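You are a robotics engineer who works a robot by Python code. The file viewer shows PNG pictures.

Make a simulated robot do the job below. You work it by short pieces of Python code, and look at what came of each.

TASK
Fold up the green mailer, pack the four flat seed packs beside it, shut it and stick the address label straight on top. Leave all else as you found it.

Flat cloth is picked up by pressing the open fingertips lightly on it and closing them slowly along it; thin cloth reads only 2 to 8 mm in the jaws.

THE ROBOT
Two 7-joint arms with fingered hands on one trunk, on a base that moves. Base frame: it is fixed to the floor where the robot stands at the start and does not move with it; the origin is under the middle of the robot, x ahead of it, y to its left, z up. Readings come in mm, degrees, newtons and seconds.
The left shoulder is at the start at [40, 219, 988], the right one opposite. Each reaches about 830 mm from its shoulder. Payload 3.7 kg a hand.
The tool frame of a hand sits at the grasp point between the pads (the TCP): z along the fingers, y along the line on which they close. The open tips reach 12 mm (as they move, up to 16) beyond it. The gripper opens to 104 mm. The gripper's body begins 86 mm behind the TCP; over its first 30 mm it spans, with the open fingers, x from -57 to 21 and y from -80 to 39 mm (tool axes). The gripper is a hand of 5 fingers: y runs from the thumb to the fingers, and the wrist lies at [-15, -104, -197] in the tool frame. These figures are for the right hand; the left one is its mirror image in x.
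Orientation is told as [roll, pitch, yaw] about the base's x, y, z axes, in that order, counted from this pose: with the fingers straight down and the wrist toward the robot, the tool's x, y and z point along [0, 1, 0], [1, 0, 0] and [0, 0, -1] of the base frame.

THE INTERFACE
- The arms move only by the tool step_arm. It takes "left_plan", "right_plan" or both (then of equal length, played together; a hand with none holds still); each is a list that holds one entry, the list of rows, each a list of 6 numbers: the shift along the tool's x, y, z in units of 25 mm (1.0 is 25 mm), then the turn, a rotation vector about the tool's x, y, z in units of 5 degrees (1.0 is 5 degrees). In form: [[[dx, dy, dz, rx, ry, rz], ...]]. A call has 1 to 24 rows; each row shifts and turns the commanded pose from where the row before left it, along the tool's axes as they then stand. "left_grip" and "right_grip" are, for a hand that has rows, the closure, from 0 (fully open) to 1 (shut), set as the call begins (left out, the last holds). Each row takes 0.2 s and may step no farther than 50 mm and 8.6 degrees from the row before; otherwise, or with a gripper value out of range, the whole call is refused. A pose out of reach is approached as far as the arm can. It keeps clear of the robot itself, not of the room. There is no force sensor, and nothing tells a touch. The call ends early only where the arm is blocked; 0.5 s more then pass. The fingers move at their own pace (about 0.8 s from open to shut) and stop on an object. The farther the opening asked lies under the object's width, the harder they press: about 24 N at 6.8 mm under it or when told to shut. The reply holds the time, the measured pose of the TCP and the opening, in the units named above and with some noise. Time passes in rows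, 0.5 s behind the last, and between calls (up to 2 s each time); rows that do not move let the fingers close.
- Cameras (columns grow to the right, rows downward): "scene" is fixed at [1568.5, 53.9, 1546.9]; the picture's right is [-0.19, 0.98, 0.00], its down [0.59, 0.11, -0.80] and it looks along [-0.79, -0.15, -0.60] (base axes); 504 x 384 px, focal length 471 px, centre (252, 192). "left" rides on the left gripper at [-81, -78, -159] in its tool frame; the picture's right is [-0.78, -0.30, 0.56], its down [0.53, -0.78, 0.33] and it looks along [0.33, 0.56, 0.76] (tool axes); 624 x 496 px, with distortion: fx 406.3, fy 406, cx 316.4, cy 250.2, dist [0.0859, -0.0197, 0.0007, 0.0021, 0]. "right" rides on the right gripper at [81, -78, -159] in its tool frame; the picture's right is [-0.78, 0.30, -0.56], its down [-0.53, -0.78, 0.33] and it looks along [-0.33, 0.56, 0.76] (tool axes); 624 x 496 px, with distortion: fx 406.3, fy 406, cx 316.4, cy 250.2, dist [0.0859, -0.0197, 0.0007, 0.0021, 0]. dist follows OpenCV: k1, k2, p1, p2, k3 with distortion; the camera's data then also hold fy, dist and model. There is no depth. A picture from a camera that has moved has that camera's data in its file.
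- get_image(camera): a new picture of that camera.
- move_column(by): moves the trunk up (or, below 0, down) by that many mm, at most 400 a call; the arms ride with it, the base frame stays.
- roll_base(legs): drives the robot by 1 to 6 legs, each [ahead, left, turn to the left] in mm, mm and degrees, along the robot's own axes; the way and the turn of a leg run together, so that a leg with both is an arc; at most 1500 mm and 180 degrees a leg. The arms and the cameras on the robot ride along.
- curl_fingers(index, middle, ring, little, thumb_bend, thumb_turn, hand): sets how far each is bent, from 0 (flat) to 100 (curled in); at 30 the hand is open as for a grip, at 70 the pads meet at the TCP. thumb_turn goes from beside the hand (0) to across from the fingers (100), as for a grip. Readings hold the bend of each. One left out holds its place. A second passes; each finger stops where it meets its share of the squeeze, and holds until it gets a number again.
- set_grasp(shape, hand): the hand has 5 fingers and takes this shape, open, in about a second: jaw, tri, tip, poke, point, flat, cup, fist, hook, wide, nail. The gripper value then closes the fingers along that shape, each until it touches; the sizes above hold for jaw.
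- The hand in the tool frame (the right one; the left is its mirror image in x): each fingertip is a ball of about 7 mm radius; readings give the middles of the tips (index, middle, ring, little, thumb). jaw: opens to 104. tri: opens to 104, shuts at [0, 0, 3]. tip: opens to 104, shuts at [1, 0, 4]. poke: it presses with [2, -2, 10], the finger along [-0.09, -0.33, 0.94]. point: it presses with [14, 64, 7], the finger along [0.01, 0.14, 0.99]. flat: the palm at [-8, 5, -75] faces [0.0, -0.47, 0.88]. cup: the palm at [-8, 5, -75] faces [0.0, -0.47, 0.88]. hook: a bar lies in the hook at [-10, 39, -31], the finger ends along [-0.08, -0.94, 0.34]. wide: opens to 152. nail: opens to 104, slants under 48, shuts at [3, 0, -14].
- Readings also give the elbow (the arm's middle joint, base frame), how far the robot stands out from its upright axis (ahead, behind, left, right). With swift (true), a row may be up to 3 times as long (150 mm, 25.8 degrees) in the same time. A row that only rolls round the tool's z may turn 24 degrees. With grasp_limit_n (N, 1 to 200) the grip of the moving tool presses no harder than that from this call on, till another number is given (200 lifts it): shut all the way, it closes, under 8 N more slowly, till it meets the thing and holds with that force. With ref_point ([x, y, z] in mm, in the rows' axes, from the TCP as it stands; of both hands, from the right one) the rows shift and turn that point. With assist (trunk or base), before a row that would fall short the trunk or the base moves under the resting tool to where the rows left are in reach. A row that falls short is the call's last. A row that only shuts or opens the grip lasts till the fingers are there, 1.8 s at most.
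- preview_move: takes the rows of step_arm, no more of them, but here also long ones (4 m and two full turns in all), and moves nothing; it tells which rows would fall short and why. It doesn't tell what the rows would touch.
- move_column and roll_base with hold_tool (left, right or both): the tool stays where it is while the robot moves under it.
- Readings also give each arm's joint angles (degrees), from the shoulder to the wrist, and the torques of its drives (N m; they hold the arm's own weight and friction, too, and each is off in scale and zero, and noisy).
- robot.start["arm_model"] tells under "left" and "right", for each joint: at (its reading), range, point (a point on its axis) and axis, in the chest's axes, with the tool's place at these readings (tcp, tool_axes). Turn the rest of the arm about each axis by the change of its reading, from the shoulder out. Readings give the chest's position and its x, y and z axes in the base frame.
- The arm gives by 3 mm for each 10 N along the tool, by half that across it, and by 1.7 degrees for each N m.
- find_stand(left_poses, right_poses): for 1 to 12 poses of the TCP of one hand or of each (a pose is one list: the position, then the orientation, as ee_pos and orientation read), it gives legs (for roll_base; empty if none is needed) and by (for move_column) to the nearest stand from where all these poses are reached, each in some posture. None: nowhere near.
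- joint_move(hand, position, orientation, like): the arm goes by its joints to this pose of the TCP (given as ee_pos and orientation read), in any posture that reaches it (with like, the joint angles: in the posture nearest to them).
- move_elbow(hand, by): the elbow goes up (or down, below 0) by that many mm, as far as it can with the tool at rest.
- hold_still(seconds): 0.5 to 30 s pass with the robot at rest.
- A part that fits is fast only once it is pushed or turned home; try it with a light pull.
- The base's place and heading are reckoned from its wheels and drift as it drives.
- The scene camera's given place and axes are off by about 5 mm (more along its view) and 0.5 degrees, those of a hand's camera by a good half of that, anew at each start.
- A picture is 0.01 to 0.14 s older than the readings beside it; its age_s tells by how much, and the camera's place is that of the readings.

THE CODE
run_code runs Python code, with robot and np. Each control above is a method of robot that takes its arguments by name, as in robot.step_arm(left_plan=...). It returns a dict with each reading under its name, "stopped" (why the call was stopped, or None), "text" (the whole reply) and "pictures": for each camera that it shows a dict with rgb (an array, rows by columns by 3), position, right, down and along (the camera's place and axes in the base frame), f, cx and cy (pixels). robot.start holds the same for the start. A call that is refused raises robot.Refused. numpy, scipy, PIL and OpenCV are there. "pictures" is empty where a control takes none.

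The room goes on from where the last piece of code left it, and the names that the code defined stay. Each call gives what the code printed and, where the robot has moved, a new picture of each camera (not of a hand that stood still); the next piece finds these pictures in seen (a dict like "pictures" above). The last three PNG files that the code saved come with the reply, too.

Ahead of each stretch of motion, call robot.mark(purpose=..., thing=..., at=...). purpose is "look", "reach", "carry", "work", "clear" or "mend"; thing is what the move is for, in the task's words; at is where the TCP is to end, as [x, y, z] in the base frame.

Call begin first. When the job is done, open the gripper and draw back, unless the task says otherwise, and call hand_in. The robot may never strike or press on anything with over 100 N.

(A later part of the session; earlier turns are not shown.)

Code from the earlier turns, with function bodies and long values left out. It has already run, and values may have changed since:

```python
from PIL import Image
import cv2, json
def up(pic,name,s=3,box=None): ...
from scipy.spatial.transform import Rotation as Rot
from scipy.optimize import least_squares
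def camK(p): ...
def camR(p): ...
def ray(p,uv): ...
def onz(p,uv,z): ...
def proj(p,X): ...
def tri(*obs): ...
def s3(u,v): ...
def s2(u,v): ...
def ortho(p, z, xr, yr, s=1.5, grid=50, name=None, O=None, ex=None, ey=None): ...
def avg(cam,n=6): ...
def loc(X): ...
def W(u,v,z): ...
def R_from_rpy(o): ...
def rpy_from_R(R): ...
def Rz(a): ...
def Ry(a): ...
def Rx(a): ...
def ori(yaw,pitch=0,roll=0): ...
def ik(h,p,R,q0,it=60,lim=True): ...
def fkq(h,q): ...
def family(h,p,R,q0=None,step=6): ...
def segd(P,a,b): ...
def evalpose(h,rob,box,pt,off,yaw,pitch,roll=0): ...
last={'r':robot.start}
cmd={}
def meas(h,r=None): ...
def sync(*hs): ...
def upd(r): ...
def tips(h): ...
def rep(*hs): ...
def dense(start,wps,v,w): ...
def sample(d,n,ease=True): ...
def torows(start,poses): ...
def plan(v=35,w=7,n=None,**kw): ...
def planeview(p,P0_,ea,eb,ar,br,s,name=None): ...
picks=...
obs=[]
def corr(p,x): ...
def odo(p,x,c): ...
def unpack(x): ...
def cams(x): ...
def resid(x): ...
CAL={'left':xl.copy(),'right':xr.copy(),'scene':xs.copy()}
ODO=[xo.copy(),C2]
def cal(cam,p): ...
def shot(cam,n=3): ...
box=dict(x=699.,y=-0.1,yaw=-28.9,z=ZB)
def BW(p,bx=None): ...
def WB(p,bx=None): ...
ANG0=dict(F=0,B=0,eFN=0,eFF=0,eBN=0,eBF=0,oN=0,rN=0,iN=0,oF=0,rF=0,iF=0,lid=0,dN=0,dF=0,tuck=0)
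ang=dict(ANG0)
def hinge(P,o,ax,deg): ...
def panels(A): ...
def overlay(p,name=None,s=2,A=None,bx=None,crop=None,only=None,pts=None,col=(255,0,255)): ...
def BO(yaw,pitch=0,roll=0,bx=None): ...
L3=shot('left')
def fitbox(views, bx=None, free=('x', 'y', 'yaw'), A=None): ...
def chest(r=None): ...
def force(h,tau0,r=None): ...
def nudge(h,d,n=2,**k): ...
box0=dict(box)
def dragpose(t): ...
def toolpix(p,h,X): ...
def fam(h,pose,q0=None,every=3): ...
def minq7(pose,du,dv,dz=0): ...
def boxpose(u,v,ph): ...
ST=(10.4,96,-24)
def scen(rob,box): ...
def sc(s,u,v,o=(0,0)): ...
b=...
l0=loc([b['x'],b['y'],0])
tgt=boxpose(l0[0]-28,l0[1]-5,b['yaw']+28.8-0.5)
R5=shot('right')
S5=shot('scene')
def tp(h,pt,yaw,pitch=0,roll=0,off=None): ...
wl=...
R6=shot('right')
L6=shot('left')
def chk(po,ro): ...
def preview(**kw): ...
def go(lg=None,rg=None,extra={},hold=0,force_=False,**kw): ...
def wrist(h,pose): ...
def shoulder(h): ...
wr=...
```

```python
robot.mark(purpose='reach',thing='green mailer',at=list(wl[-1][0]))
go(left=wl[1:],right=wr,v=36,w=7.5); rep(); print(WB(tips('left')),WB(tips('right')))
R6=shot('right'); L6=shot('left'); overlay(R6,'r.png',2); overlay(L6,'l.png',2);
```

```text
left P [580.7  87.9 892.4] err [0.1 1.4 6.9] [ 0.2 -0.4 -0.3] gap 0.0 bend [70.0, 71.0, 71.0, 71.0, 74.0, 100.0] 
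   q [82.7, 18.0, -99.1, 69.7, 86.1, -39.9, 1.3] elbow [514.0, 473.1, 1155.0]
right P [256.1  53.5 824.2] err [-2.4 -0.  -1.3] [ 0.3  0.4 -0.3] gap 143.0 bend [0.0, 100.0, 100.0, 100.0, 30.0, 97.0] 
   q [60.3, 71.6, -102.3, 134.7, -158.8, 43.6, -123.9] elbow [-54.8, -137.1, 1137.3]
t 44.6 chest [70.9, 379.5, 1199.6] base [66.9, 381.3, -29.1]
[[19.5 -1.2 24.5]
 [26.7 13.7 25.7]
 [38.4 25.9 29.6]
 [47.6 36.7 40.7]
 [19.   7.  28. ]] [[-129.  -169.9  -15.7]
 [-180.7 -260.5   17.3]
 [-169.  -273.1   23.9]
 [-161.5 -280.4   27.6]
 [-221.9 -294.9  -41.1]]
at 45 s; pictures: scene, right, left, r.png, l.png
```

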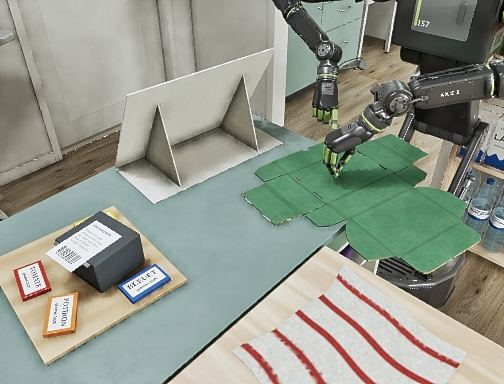

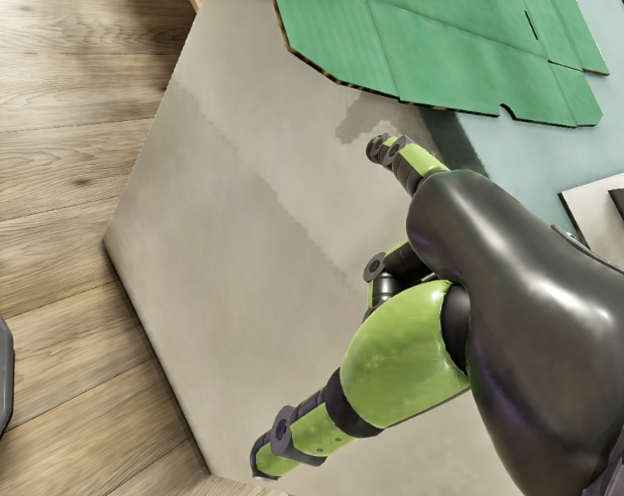

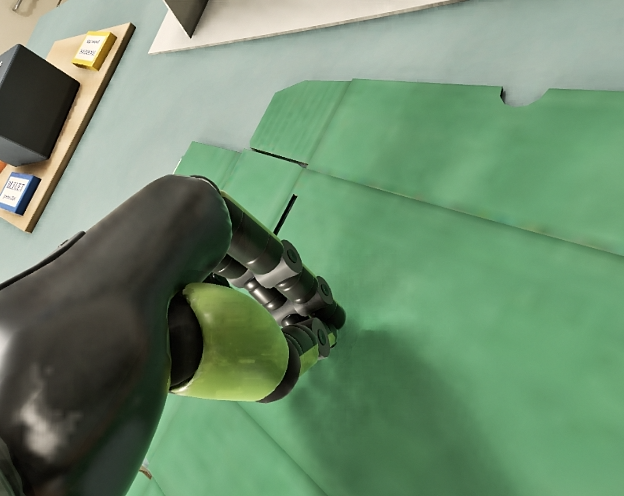

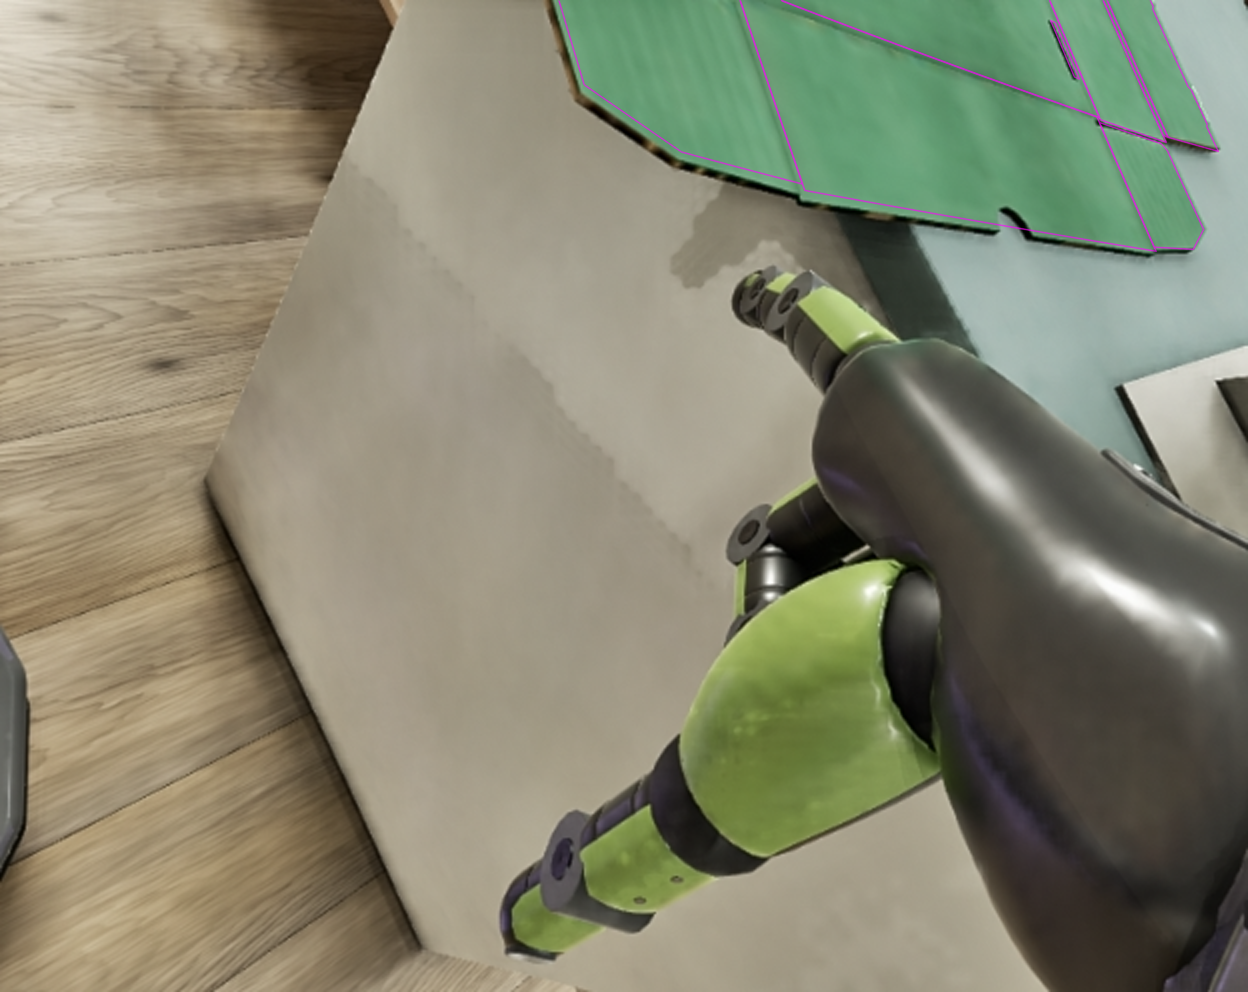

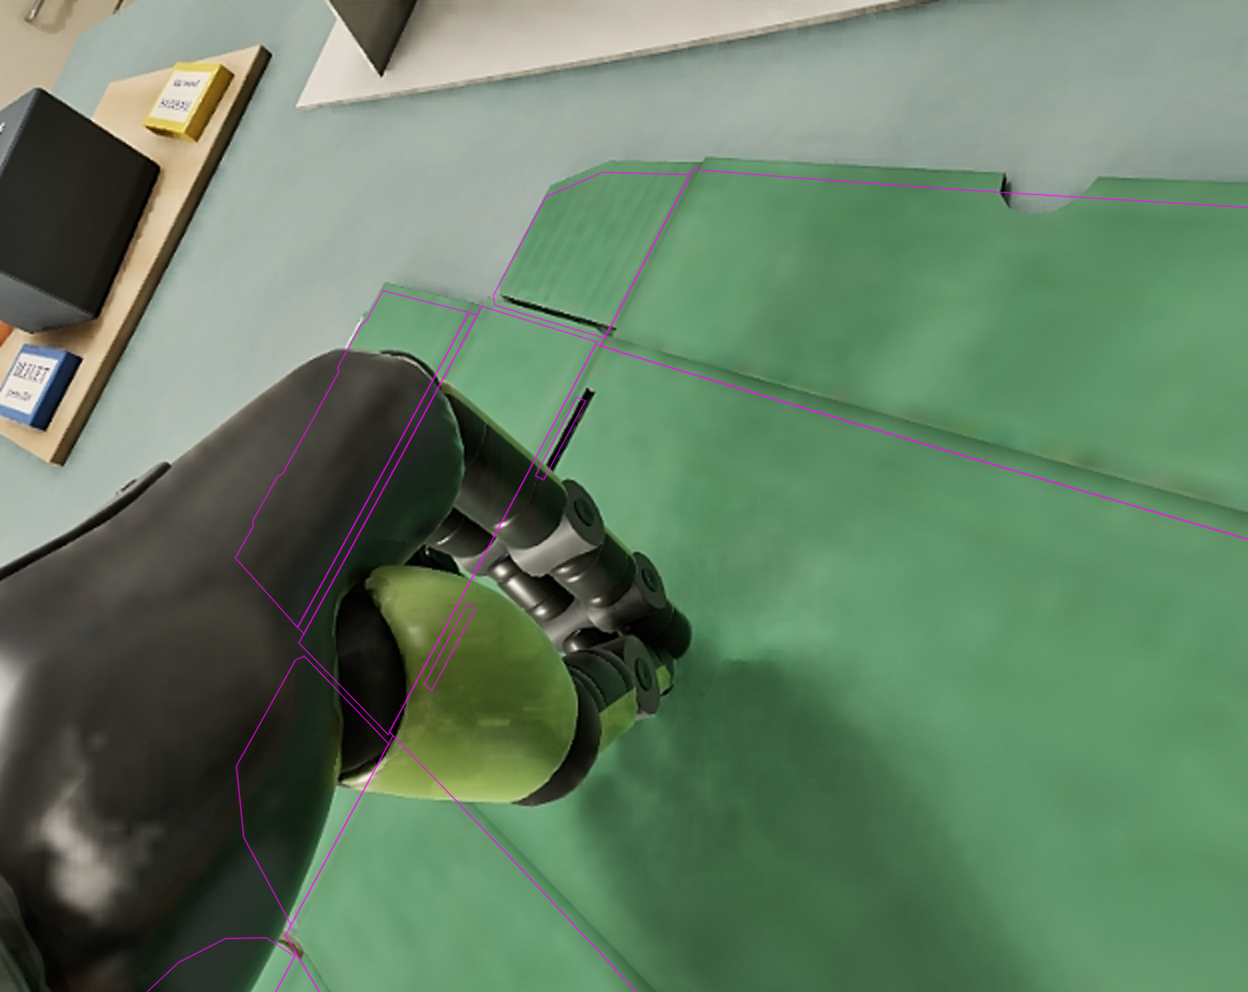

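```python
def fixerr(h):
    # take the measured pose as the present command (free air)
    sync(h)
sync(); tauL=np.array(last['r']['left_joint torques'])
def wallpt(sb,a,th,r=52,off=8.3):
    t=np.radians(th); return (a,sb*(73.5+r*np.cos(t)+off*np.sin(t)),-1.3+r*np.sin(t)-off*np.cos(t))
robot.mark(purpose='reach',thing='green mailer',at=list(cmd['left'][0]-[0,0,21]))
entry=tp('right',(-97,-127,-21),50,0)
go(left=[(cmd['left'][0]-[0,0,21.5],None)],right=[tp('right',(-112,-146,-22),50,0),entry],v=14); rep(); print(force('left',tauL),WB(tips('left'))[:,2],WB(tips('right'))[0])
sw=[tp('right',wallpt(-1,-95,th),50+th*.08,th*.13) for th in (5,25,45,65,85,106)]
preview(right=sw,v=14)
```

```text
left P [582.2  86.1 874.2] err [ 1.5 -1.8  3.3] [-0.6 -0.2  0.2] gap 0.0 bend [71.0, 71.0, 71.0, 71.0, 74.0, 100.0] 
   q [80.2, 17.0, -98.9, 67.2, 85.3, -38.0, -0.1] elbow [510.3, 470.2, 1146.5]
right P [308.6  59.6 815.6] err [-0.9 -0.5 -2.9] [-0.2 -0.   0.1] gap 144.1 bend [0.0, 100.0, 100.0, 100.0, 30.0, 97.0] 
   q [63.0, 61.3, -101.8, 126.8, -155.4, 45.3, -123.3] elbow [-4.6, -137.3, 1122.0]
t 46.1 chest [68.6, 379.5, 1202.2] base [66.9, 381.3, -29.1]
[ 2.1 -1.5  8.6] [ 6.4  7.5 11.5 22.6 10.2] [ -99.  -125.3  -22.8]
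rows 10 ['every row is in reach']
at 46 s; pictures: scene, right, left
```

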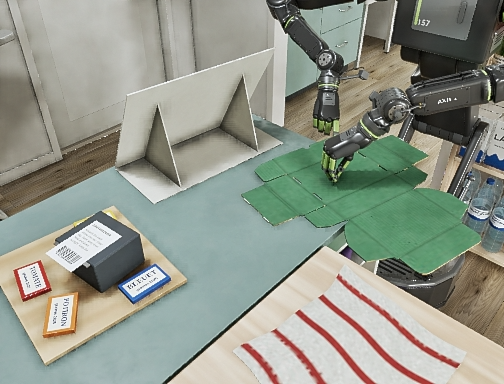

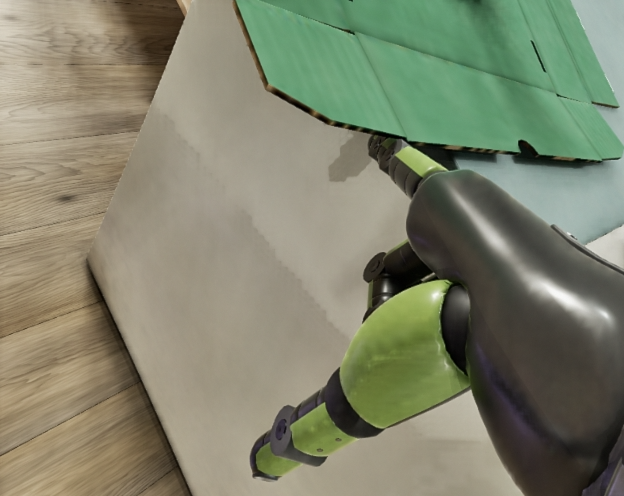

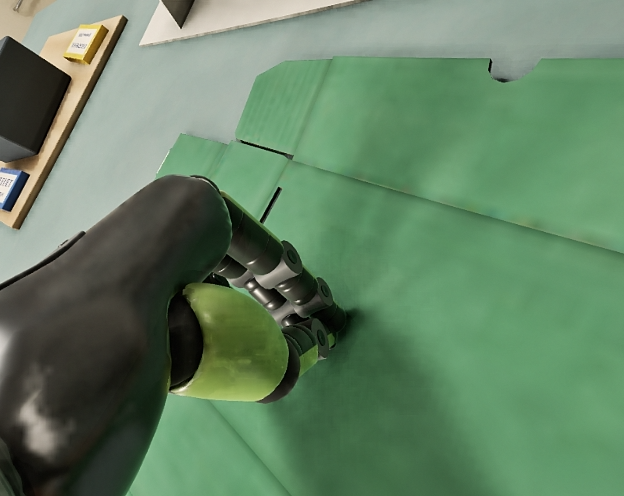

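```python
robot.mark(purpose='work',thing='green mailer',at=list(sw[-1][0]))
go(right=sw,v=14); rep(); print(WB(tips('right'))[0],last['r']['right_bend'],force('left',tauL))
ang['F']=106
R6=shot('right'); L6=shot('left'); S6=shot('scene'); overlay(R6,'r.png',2); overlay(L6,'l.png',2); overlay(S6,'s.png',5,crop=(220,60,490,300));
```

```text
left P [582.6  86.6 874.4] err [ 1.9 -1.3  3.5] [-0.6 -0.2  0.2] gap 0.0 bend [71.0, 71.0, 71.0, 71.0, 74.0, 100.0] 
   q [81.0, 17.0, -100.3, 67.4, 86.3, -37.3, 0.1] elbow [510.2, 469.2, 1149.7]
right P [352.8  87.4 912.8] err [-1.7  1.4 -1.2] [-0.1  0.1  0.1] gap 143.3 bend [0.0, 100.0, 100.0, 100.0, 30.0, 97.0] 
   q [86.2, 47.4, -100.1, 121.8, -113.3, 61.6, -142.0] elbow [88.5, -132.8, 1181.0]
t 48.9 chest [69.5, 379.0, 1201.5] base [66.9, 381.3, -29.1]
[-98.5 -66.3  50.3] [0.0, 100.0, 100.0, 100.0, 30.0, 97.0] [1.2 0.3 9.4]
at 49 s; pictures: scene, right, r.png, l.png, s.png
```

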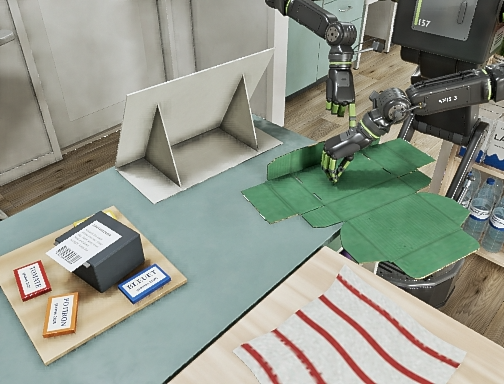

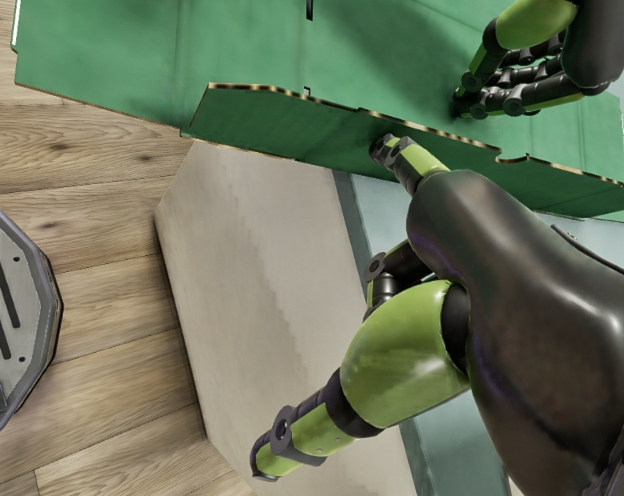

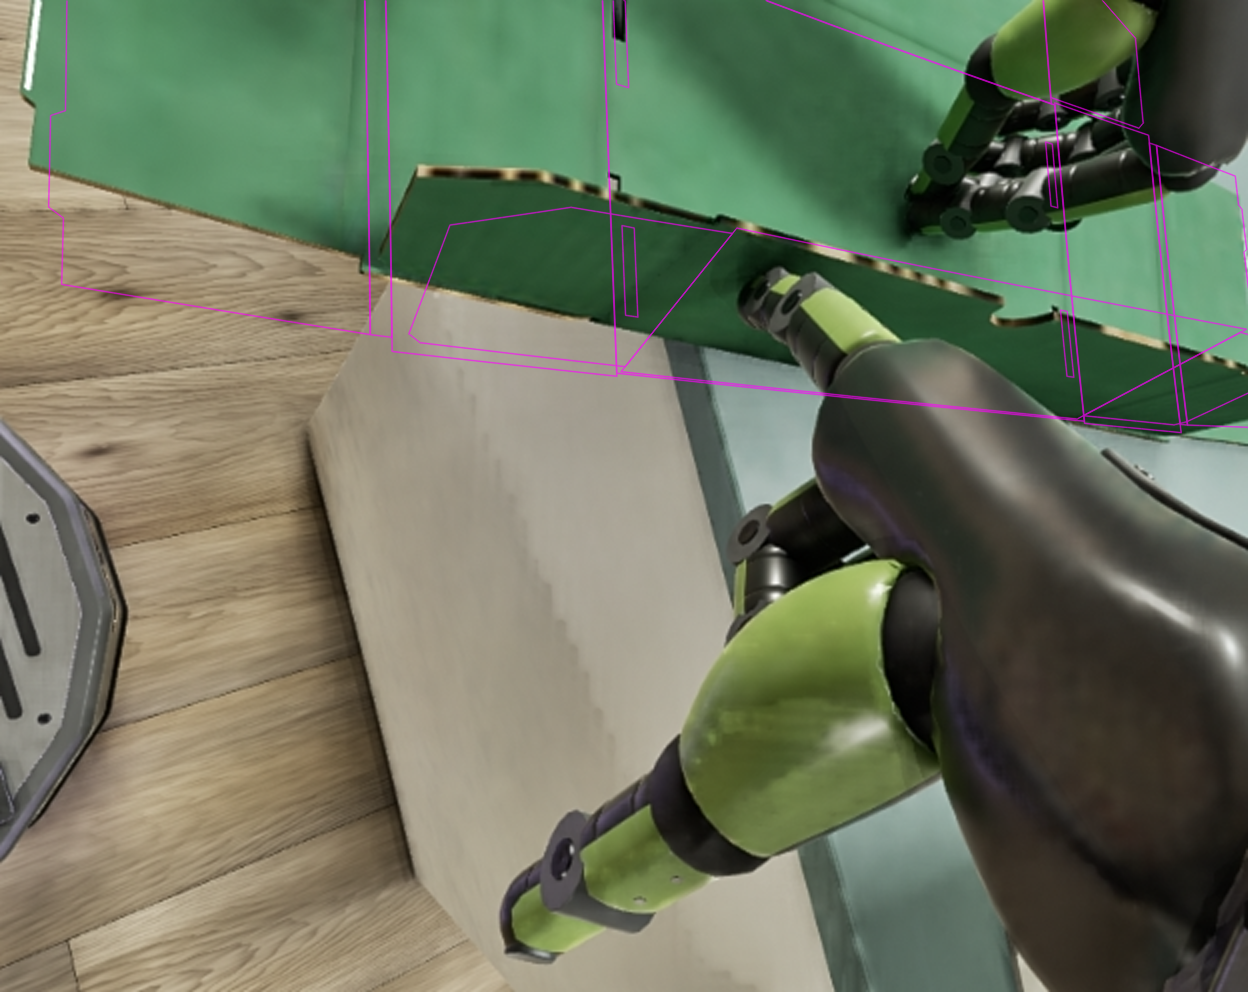

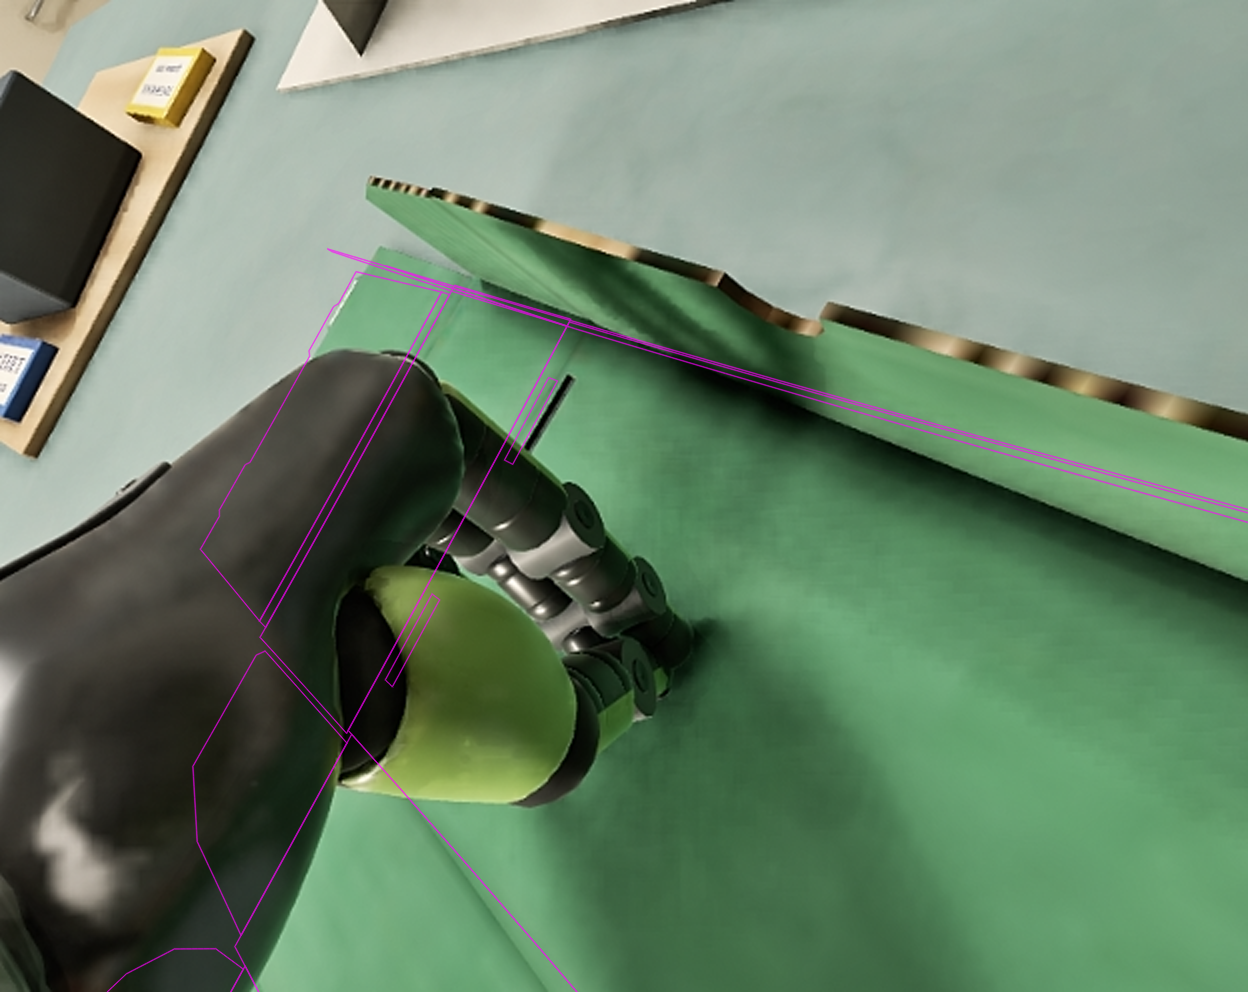

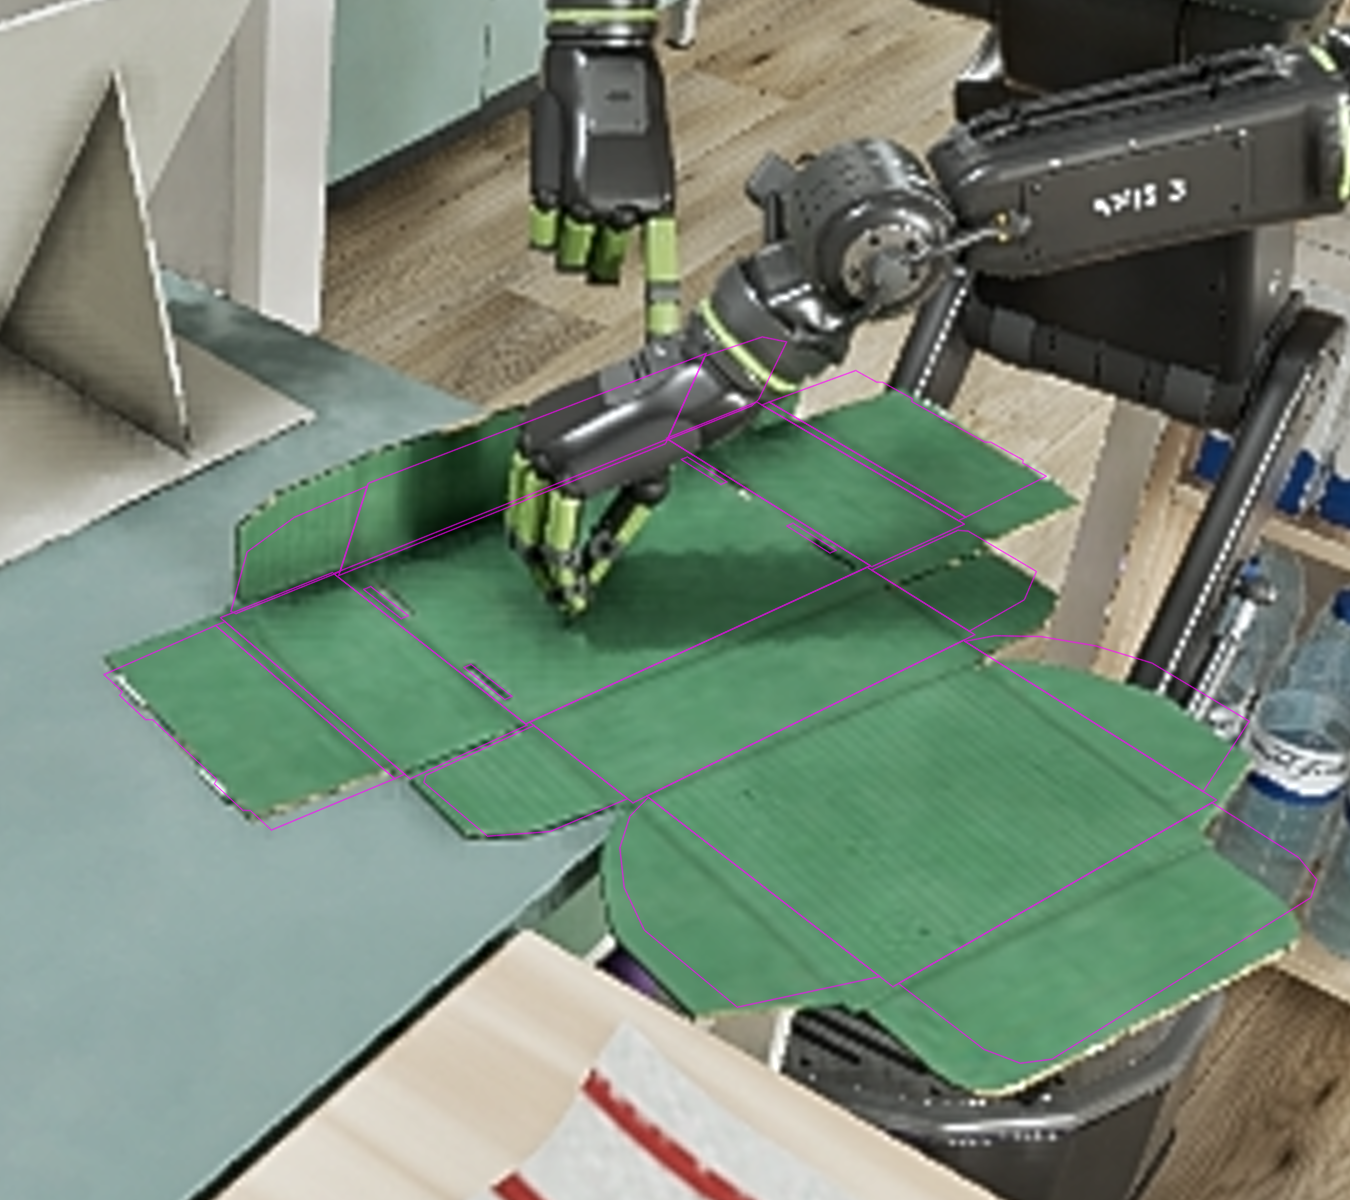

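```python
def fold(n,a,b,A,t=0.):
    P=np.array([[a,b,t]],float); HZ=-1.2; sa=np.sign(a); sb=np.sign(b); m='N' if a<0 else 'F'
    if n=='base': return P[0]
    if n[0]=='i': P=hinge(P,[sa*190,0,HZ],[0,-sa,0],A['i'+m])
    if n[0] in 'ir': P=hinge(P,[sa*184.3,0,HZ],[0,-sa,0],A['r'+m])
    if n[0] in 'iro': return hinge(P,[sa*115,0,HZ],[0,-sa,0],A['o'+m])[0]
    w='F' if sb<0 else 'B'
    if n[0]=='e': P=hinge(P,[sa*112.6,0,HZ],[0,-sa,0],A['e'+w+m])
    if n[0]=='d': P=hinge(P,[sa*104.3,0,HZ],[0,-sa,0],A['d'+m])
    if n=='tuck': P=hinge(P,[0,287,HZ],[1,0,0],A['tuck'])
    if n[0]=='d' or n in('tuck','lid'): P=hinge(P,[0,143,HZ],[1,0,0],A['lid'])
    return hinge(P,[0,sb*73.5,HZ],[sb,0,0],A[w])[0]
def fit(views,free=('x','y','yaw'),apply=True):
    # views: [(pic,[(panel,a,b,uv),...])]
    def split(x):
        d=dict(zip(free,map(float,x))); return {**box,**{k:v for k,v in d.items() if k in box}},{**ang,**{k:v for k,v in d.items() if k in ang}}
    def f(x):
        b,A=split(x); return np.concatenate([(proj(p,BW(np.array([fold(o[0],o[1],o[2],A,0 if o[0]=='base' else -1.2) for o in ob]),b))-np.array([o[3] for o in ob])).ravel() for p,ob in views])
    s=least_squares(f,[box[k] if k in box else ang[k] for k in free],loss='soft_l1',f_scale=2); print('res',s.fun.round(1)); b,A=split(s.x)
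    print({k:round(float(v),1) for k,v in zip(free,s.x)},'local',loc([b['x'],b['y'],0])[:2],round(b['yaw']+28.8,1))
    if apply: box.update(b); ang.update(A)
    return b,A
fit([(R6,[('base',-108.7,24,s2(619,40)),('base',-108.7,-24,s2(615,176)),('o',-256.8,-67.8,s2(31,165)),('o',-184.3,-74.5,s2(360,271)),('w',-112.6,-141.5,s2(719,218)),('w',-11,-141.5,s2(1003,300)),('w',11,-141.5,s2(1055,313)),('e',-180.8,-124,s2(418,172))])],('x','y','yaw','F','eFN'))
fit([(L6,[('base',108.7,-38.8,s2(549,412)),('o',256.8,-67.8,s2(381,247)),('w',112.6,-141.5,s2(432,191)),('w',11,-141.5,s2(722,275)),('w',-11,-141.5,s2(828,310))])],('x','y','yaw','F'),False);
```

```text
res [ 0.2 -0.8  0.1  0.  -1.9  0.3  0.8  0.2 -0.3 -0.9  1.3  0.2  0.3  0.7  0.6  0. ]
{'x': 567.1, 'y': 104.7, 'yaw': -49.8, 'F': 93.0, 'eFN': 0.4} local [-164.8   30.1] -21.0
res [ 0.1  0.8  1.3 -0.3 -0.   0.4  0.5  1.2 -0.7 -1.7]
{'x': 562.6, 'y': 101.8, 'yaw': -49.5, 'F': 93.3} local [-167.3   25.4] -20.7
at 49 s; pictures: none, as the robot has not moved
```

```python
def uncal(cam,p,x=None):
    x=CAL[cam] if x is None else x
    if cam=='scene':
        xo_,c=ODO; M=Rz(-xo_[2]); q=dict(p); q['position']=M@(p['position']-[xo_[0],xo_[1],0]-c)+c
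        for k in('right','down','along'): q[k]=M@p[k]
        p=q
    q=dict(p); R=Rot.from_rotvec(np.radians(x[3:6])).as_matrix()@camR(p); q['right'],q['down'],q['along']=R; q['position']=p['position']-R.T@x[:3]; return q
# epochs: (stand, box guess, angles, free angles, views[(cam,stand,rawpic,obs)])
FP={'s':('base',108.74,38.84),'c':('base',112.87,75.51),'t':('base',256.8,67.85),'e':('base',180.83,124.03),'w':('base',112.55,141.5),'l':('base',104.26,144.0)}
ep0=[]
for k,(p,vm,d) in picks.items():
    ep0.append(({'L':'left','R':'right','S':'scene'}[k[0]],1 if k[1]=='2' else 0,p,[('base',FP[f[0]][1]*(1 if f[1]=='F' else -1),FP[f[0]][2]*(1 if f[2]=='L' else -1),uv) for kk,f,uv in obs if kk==k]))
CAL0={k:v.copy() for k,v in CAL.items()}
ep0.append(('left',1,uncal('left',L3),[('base',108.7,-38.8,(282.5,152)),('base',112.9,-75.5,(312,106.5)),('base',112.5,-141.5,(377,24)),('base',256.8,-67.8,(224,60.5)),('base',-106.5,-24,(553.5,433)),('base',-111,-24,(566,446))]))
ep1=[('right',2,uncal('right',R6),[('base',-108.7,24,s2(619,40)),('o',-256.8,-67.8,s2(31,165)),('o',-184.3,-74.5,s2(360,271)),('w',-112.6,-141.5,s2(719,218)),('w',-11,-141.5,s2(1003,300)),('w',11,-141.5,s2(1055,313)),('e',-180.8,-124,s2(418,172))]),
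     ('left',2,uncal('left',L6),[('base',108.7,-38.8,s2(549,412)),('o',256.8,-67.8,s2(381,247)),('w',112.6,-141.5,s2(432,191)),('w',11,-141.5,s2(722,275)),('w',-11,-141.5,s2(828,310))]),
     ('scene',0,uncal('scene',S6),[('base',108.7,38.8,sc(5,489,681,(220,60))),('base',-108.7,38.8,sc(5,828,549,(220,60))),('o',256.8,-67.8,sc(5,106,659,(220,60))),('o',256.8,67.8,sc(5,251,818,(220,60))),('o',-256.8,67.8,sc(5,1076,499,(220,60)))])]
EP=[[dict(box0),dict(ANG0),[],ep0],[dict(box),dict(ang),['F'],ep1]]
# fingertips seen by their own camera: (cam, tool point, pixel)
OWN=[('left',(-5.9,57.2,3.5),(310+0,406+0),0)]
def bundle(nst=3,show=True):
    nv=sum(len(e[3]) for e in EP); ne=[3+len(e[2]) for e in EP]; C=np.array([300,200,0.])
    def un(x):
        cs={'left':x[:6],'right':x[6:12],'scene':x[12:18]}; z=x[18]; i=19; od=x[i:i+3*(nst-1)].reshape(-1,3); i+=3*(nst-1); es=[]
        for n in ne: es.append(x[i:i+n]); i+=n
        return cs,z,od,es,x[i:].reshape(nv,6)
    def f(x):
        cs,z,od,es,xv=un(x); res=[]; j=0
        for e,xe in zip(EP,es):
            b=dict(x=xe[0],y=xe[1],yaw=xe[2],z=z); A={**e[1],**dict(zip(e[2],xe[3:]))}
            for cam,st,p,ob in e[3]:
                q=corr(p,cs[cam]+xv[j]); j+=1
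                if st<nst-1: q=odo(q,od[st:].sum(0),C)
                res.append((proj(q,BW(np.array([fold(o[0],o[1],o[2],A,0 if o[0]=='base' else -1.2) for o in ob]),b))-np.array([o[3] for o in ob])).ravel()/.6)
        pr=np.array([2,2,2,.25,.25,.25])
        return np.r_[np.concatenate(res),cs['left']/pr,cs['right']/pr,cs['scene']/[4,4,7,.4,.4,.4],(od/[3,3,.3]).ravel(),(xv/[.5,.5,.5,.06,.06,.06]).ravel(),(z-863.3)/.7]
    x0=np.r_[CAL['left'],CAL['right'],CAL['scene'],863.5,np.zeros(3*(nst-1)),np.concatenate([[e[0]['x'],e[0]['y'],e[0]['yaw']]+[e[1][k] for k in e[2]] for e in EP]),np.zeros(6*nv)]
    s=least_squares(f,x0,loss='soft_l1',f_scale=2); cs,z,od,es,xv=un(s.x)
    np.set_printoptions(precision=2); print(cs,z,od,es,'cost',s.cost,len(s.fun),sep='\n'); np.set_printoptions(precision=1)
    return cs,z,od,es,C
cs,z,od,es,C=bundle()
```

```text
{'left': array([ 0.52,  0.82, -0.29,  0.01,  0.24, -0.16]), 'right': array([-3.49,  1.88, -2.89, -0.38, -0.19, -0.13]), 'scene': array([ 1.77, -0.97,  3.81, -0.34,  0.34,  0.36])}
863.2498192514086
[[ 0.93  0.82  0.02]
 [ 0.53  0.3  -0.16]]
[array([697.21,   0.55, -29.19]), array([564.42, 105.09, -49.87,  92.93])]
cost
51.231918392431034
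279
at 49 s; pictures: none, as the robot has not moved
```

```python
rawR6=uncal('right',R6); rawL6=uncal('left',L6); rawS6=uncal('scene',S6)
CAL.update({k:v.copy() for k,v in cs.items()}); ODO=[od.sum(0),C]; box.update(x=es[1][0],y=es[1][1],yaw=es[1][2],z=863.3); ZB=863.3
def tipdraw(p,crop,s=6,pts=None):
    im=cv2.resize(p['rgb'],None,fx=s,fy=s,interpolation=cv2.INTER_CUBIC)
    for X in (np.vstack([tips('left'),tips('right')]) if pts is None else pts):
        d=(X-p['position'])@p['along']
        if d>20:
            u=(proj(p,X)[0]+.5)*s; cv2.circle(im,(int(u[0]),int(u[1])),int(7*p['f']/d*s),(255,0,255),1,cv2.LINE_AA)
    return im[crop[1]*s:crop[3]*s,crop[0]*s:crop[2]*s]
R6=cal('right',rawR6); L6=cal('left',rawL6)
Image.fromarray(np.vstack([np.hstack([tipdraw(R6,(340,110,450,210)),tipdraw(R6,(420,50,530,150))]),np.hstack([tipdraw(R6,(230,396,340,496)),tipdraw(L6,(270,280,380,380))])])).save('s.png')
```

```text
at 49 s; pictures: s.png
```

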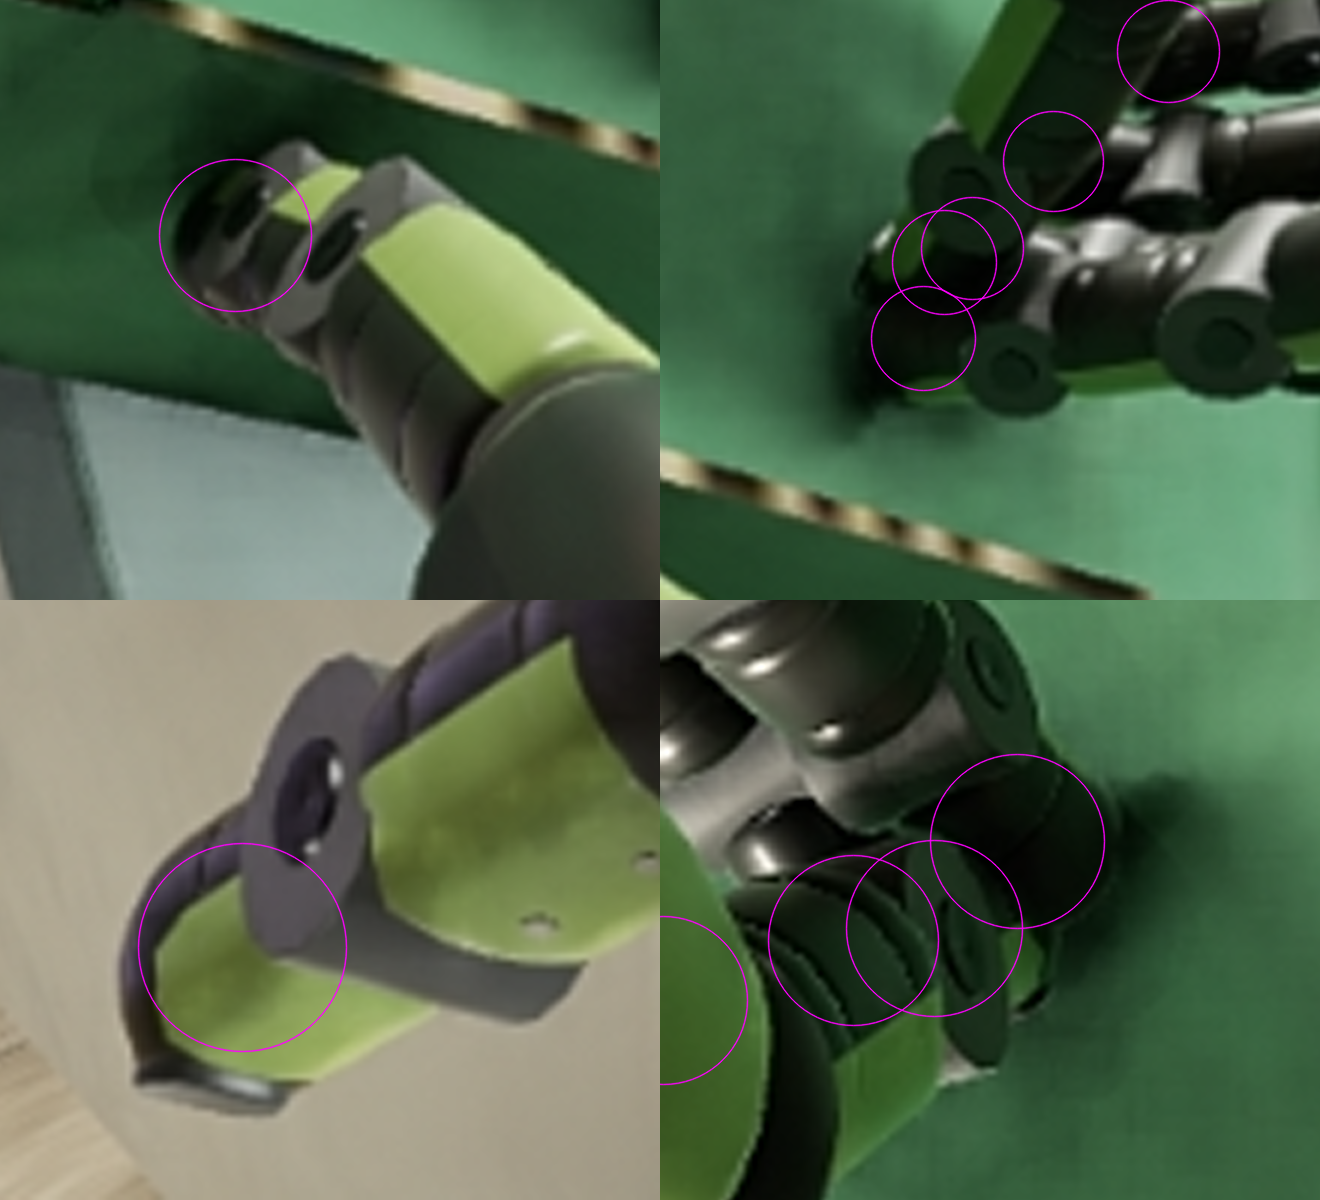

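```python
robot.mark(purpose='work',thing='green mailer',at=list(tp('right',wallpt(-1,-50,116),62,15)[0]))
go(left=[(cmd['left'][0]-[0,0,2],None)],right=[tp('right',wallpt(-1,-78,93),61,14),tp('right',wallpt(-1,-55,103),62,15),tp('right',wallpt(-1,-50,116),62,15)],v=12); rep(); print(WB(tips('right'))[0],force('left',tauL))
R7=shot('right',1); ang['F']=116; overlay(R7,'r.png',2)
wr=[tp('right',(-85,-100,48),60,15),tp('right',(-130,-118,42),58,15),tp('right',(-160,-116,36),58,15)]
robot.mark(purpose='reach',thing='green mailer',at=list(wr[-1][0]))
go(right=wr,v=25); rep('right')
R8=shot('right'); L8=shot('left'); ang['F']=90; overlay(R8,'s.png',2); overlay(L8,'l.png',2);
```

```text
left P [582.7  84.4 875.1] err [ 2.  -3.5  6.2] [-0.6 -0.1  0. ] gap 0.0 bend [71.0, 71.0, 71.0, 71.0, 74.0, 100.0] 
   q [80.8, 16.8, -100.0, 67.0, 86.6, -37.4, -0.5] elbow [513.2, 468.8, 1149.4]
right P [394.   74.4 914.5] err [ 0.8 -0.5  0.5] [ 0.2  0.1 -0.7] gap 144.3 bend [0.0, 100.0, 100.0, 100.0, 30.0, 97.0] 
   q [86.5, 42.2, -98.9, 111.4, -108.6, 61.6, -146.7] elbow [115.4, -123.1, 1183.7]
t 50.5 chest [69.2, 379.0, 1201.5] base [66.9, 381.3, -29.1]
[-46.1 -57.2  50.1] [-0.8  0.1 10.7]
right P [278.  129.9 901.1] err [1.9 1.5 0.1] [ 0.  -0.2  0.1] gap 145.0 bend [0.0, 100.0, 100.0, 100.0, 30.0, 97.0] 
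   q [82.3, 50.3, -102.7, 138.8, -126.4, 68.9, -122.2] elbow [72.3, -135.8, 1168.1]
t 52.8 chest [68.6, 381.8, 1200.7] base [66.9, 381.3, -29.1]
at 53 s; pictures: scene, right, r.png, s.png, l.png
```

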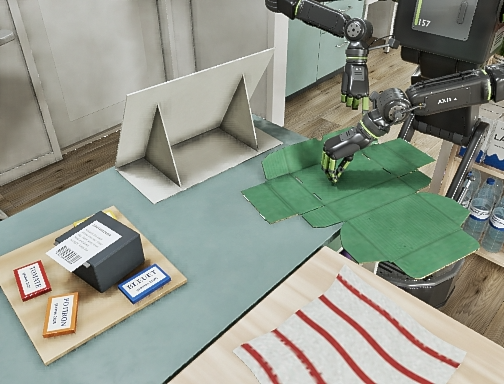

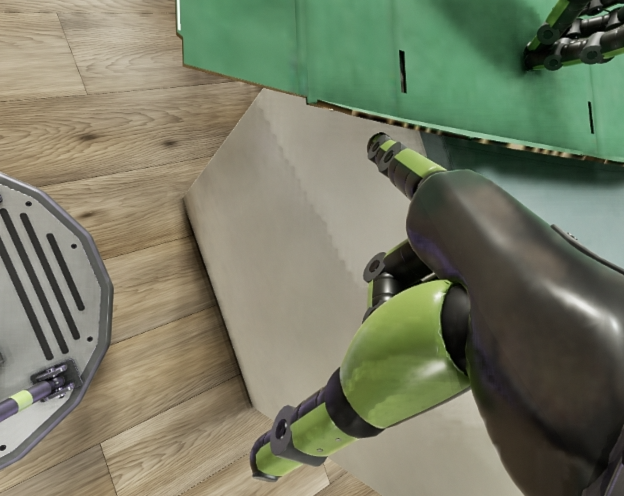

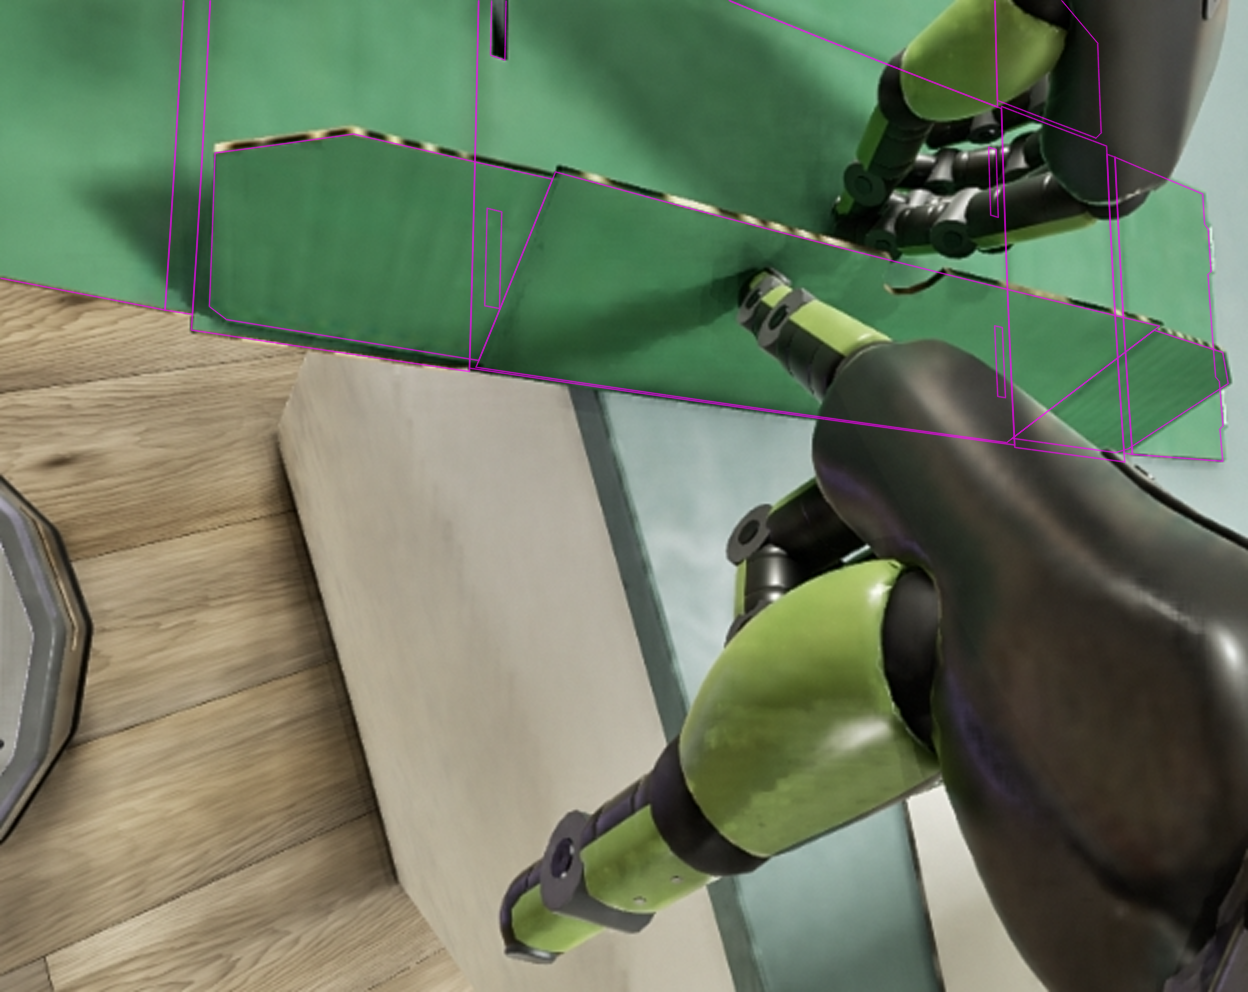

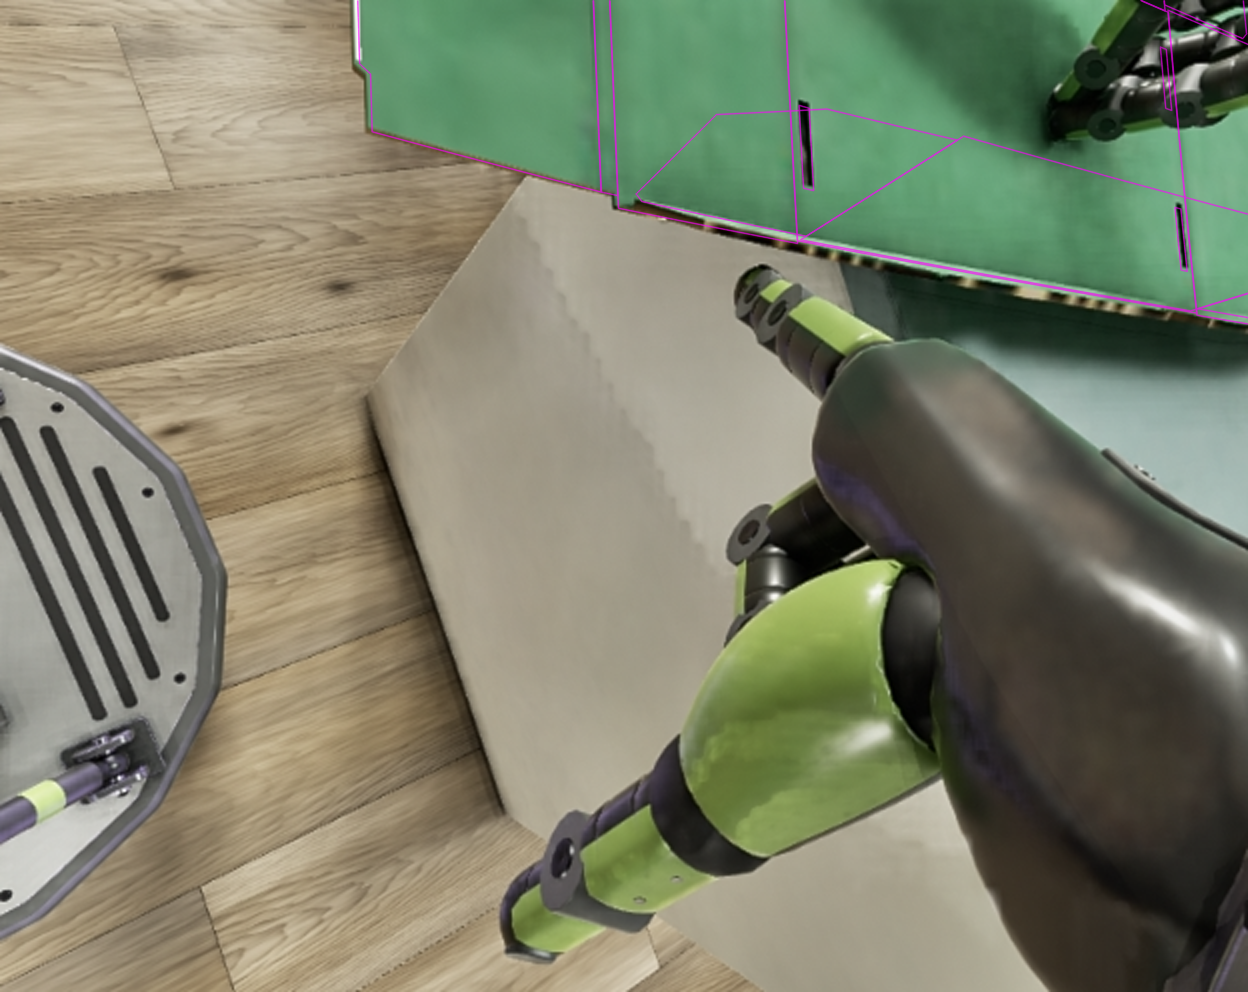

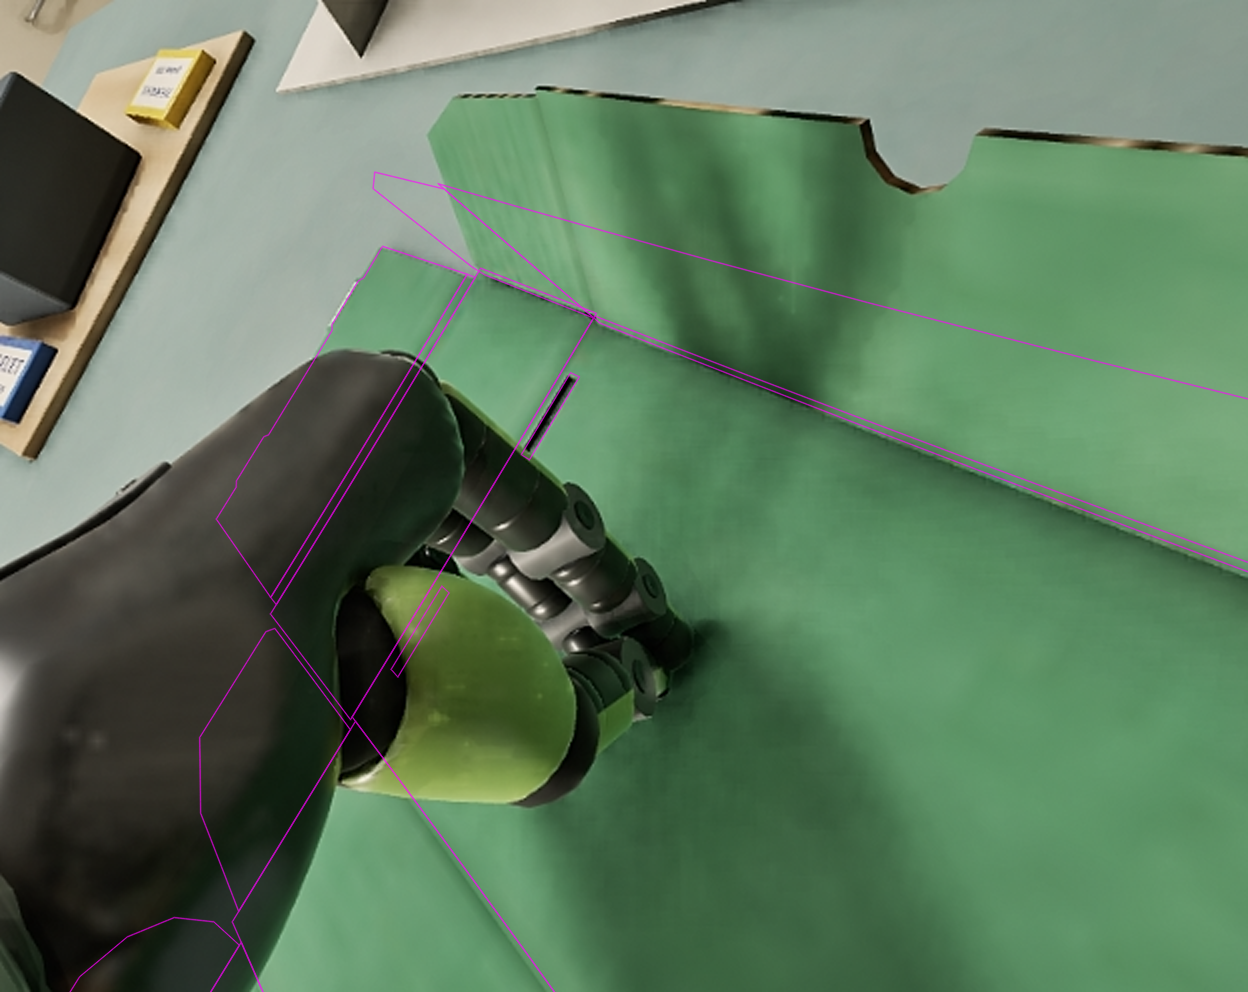

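```python
fit([(L8,[('w',112.6,-141.5,s2(541,89)),('w',11,-141.5,s2(863,121)),('w',-11,-141.5,s2(982,132))])],('F',))
print(WB(tips('right'))[0]); overlay(shot('right',1),'r.png',2,crop=(250,50,624,250));
r=last['r']; print(r['time_s'])
L9=shot('left',1); print(np.abs(L9['rgb'].astype(int)-L8['rgb']).mean())
```

```text
res [-3.2 -1.3  0.2 -0.8 -0.6 -1.4]
{'F': 59.7} local [-167.3   29.1] -21.1
[-159.8 -110.8   37.2]
52.8
5.532085745795423
at 53 s; pictures: r.png
```

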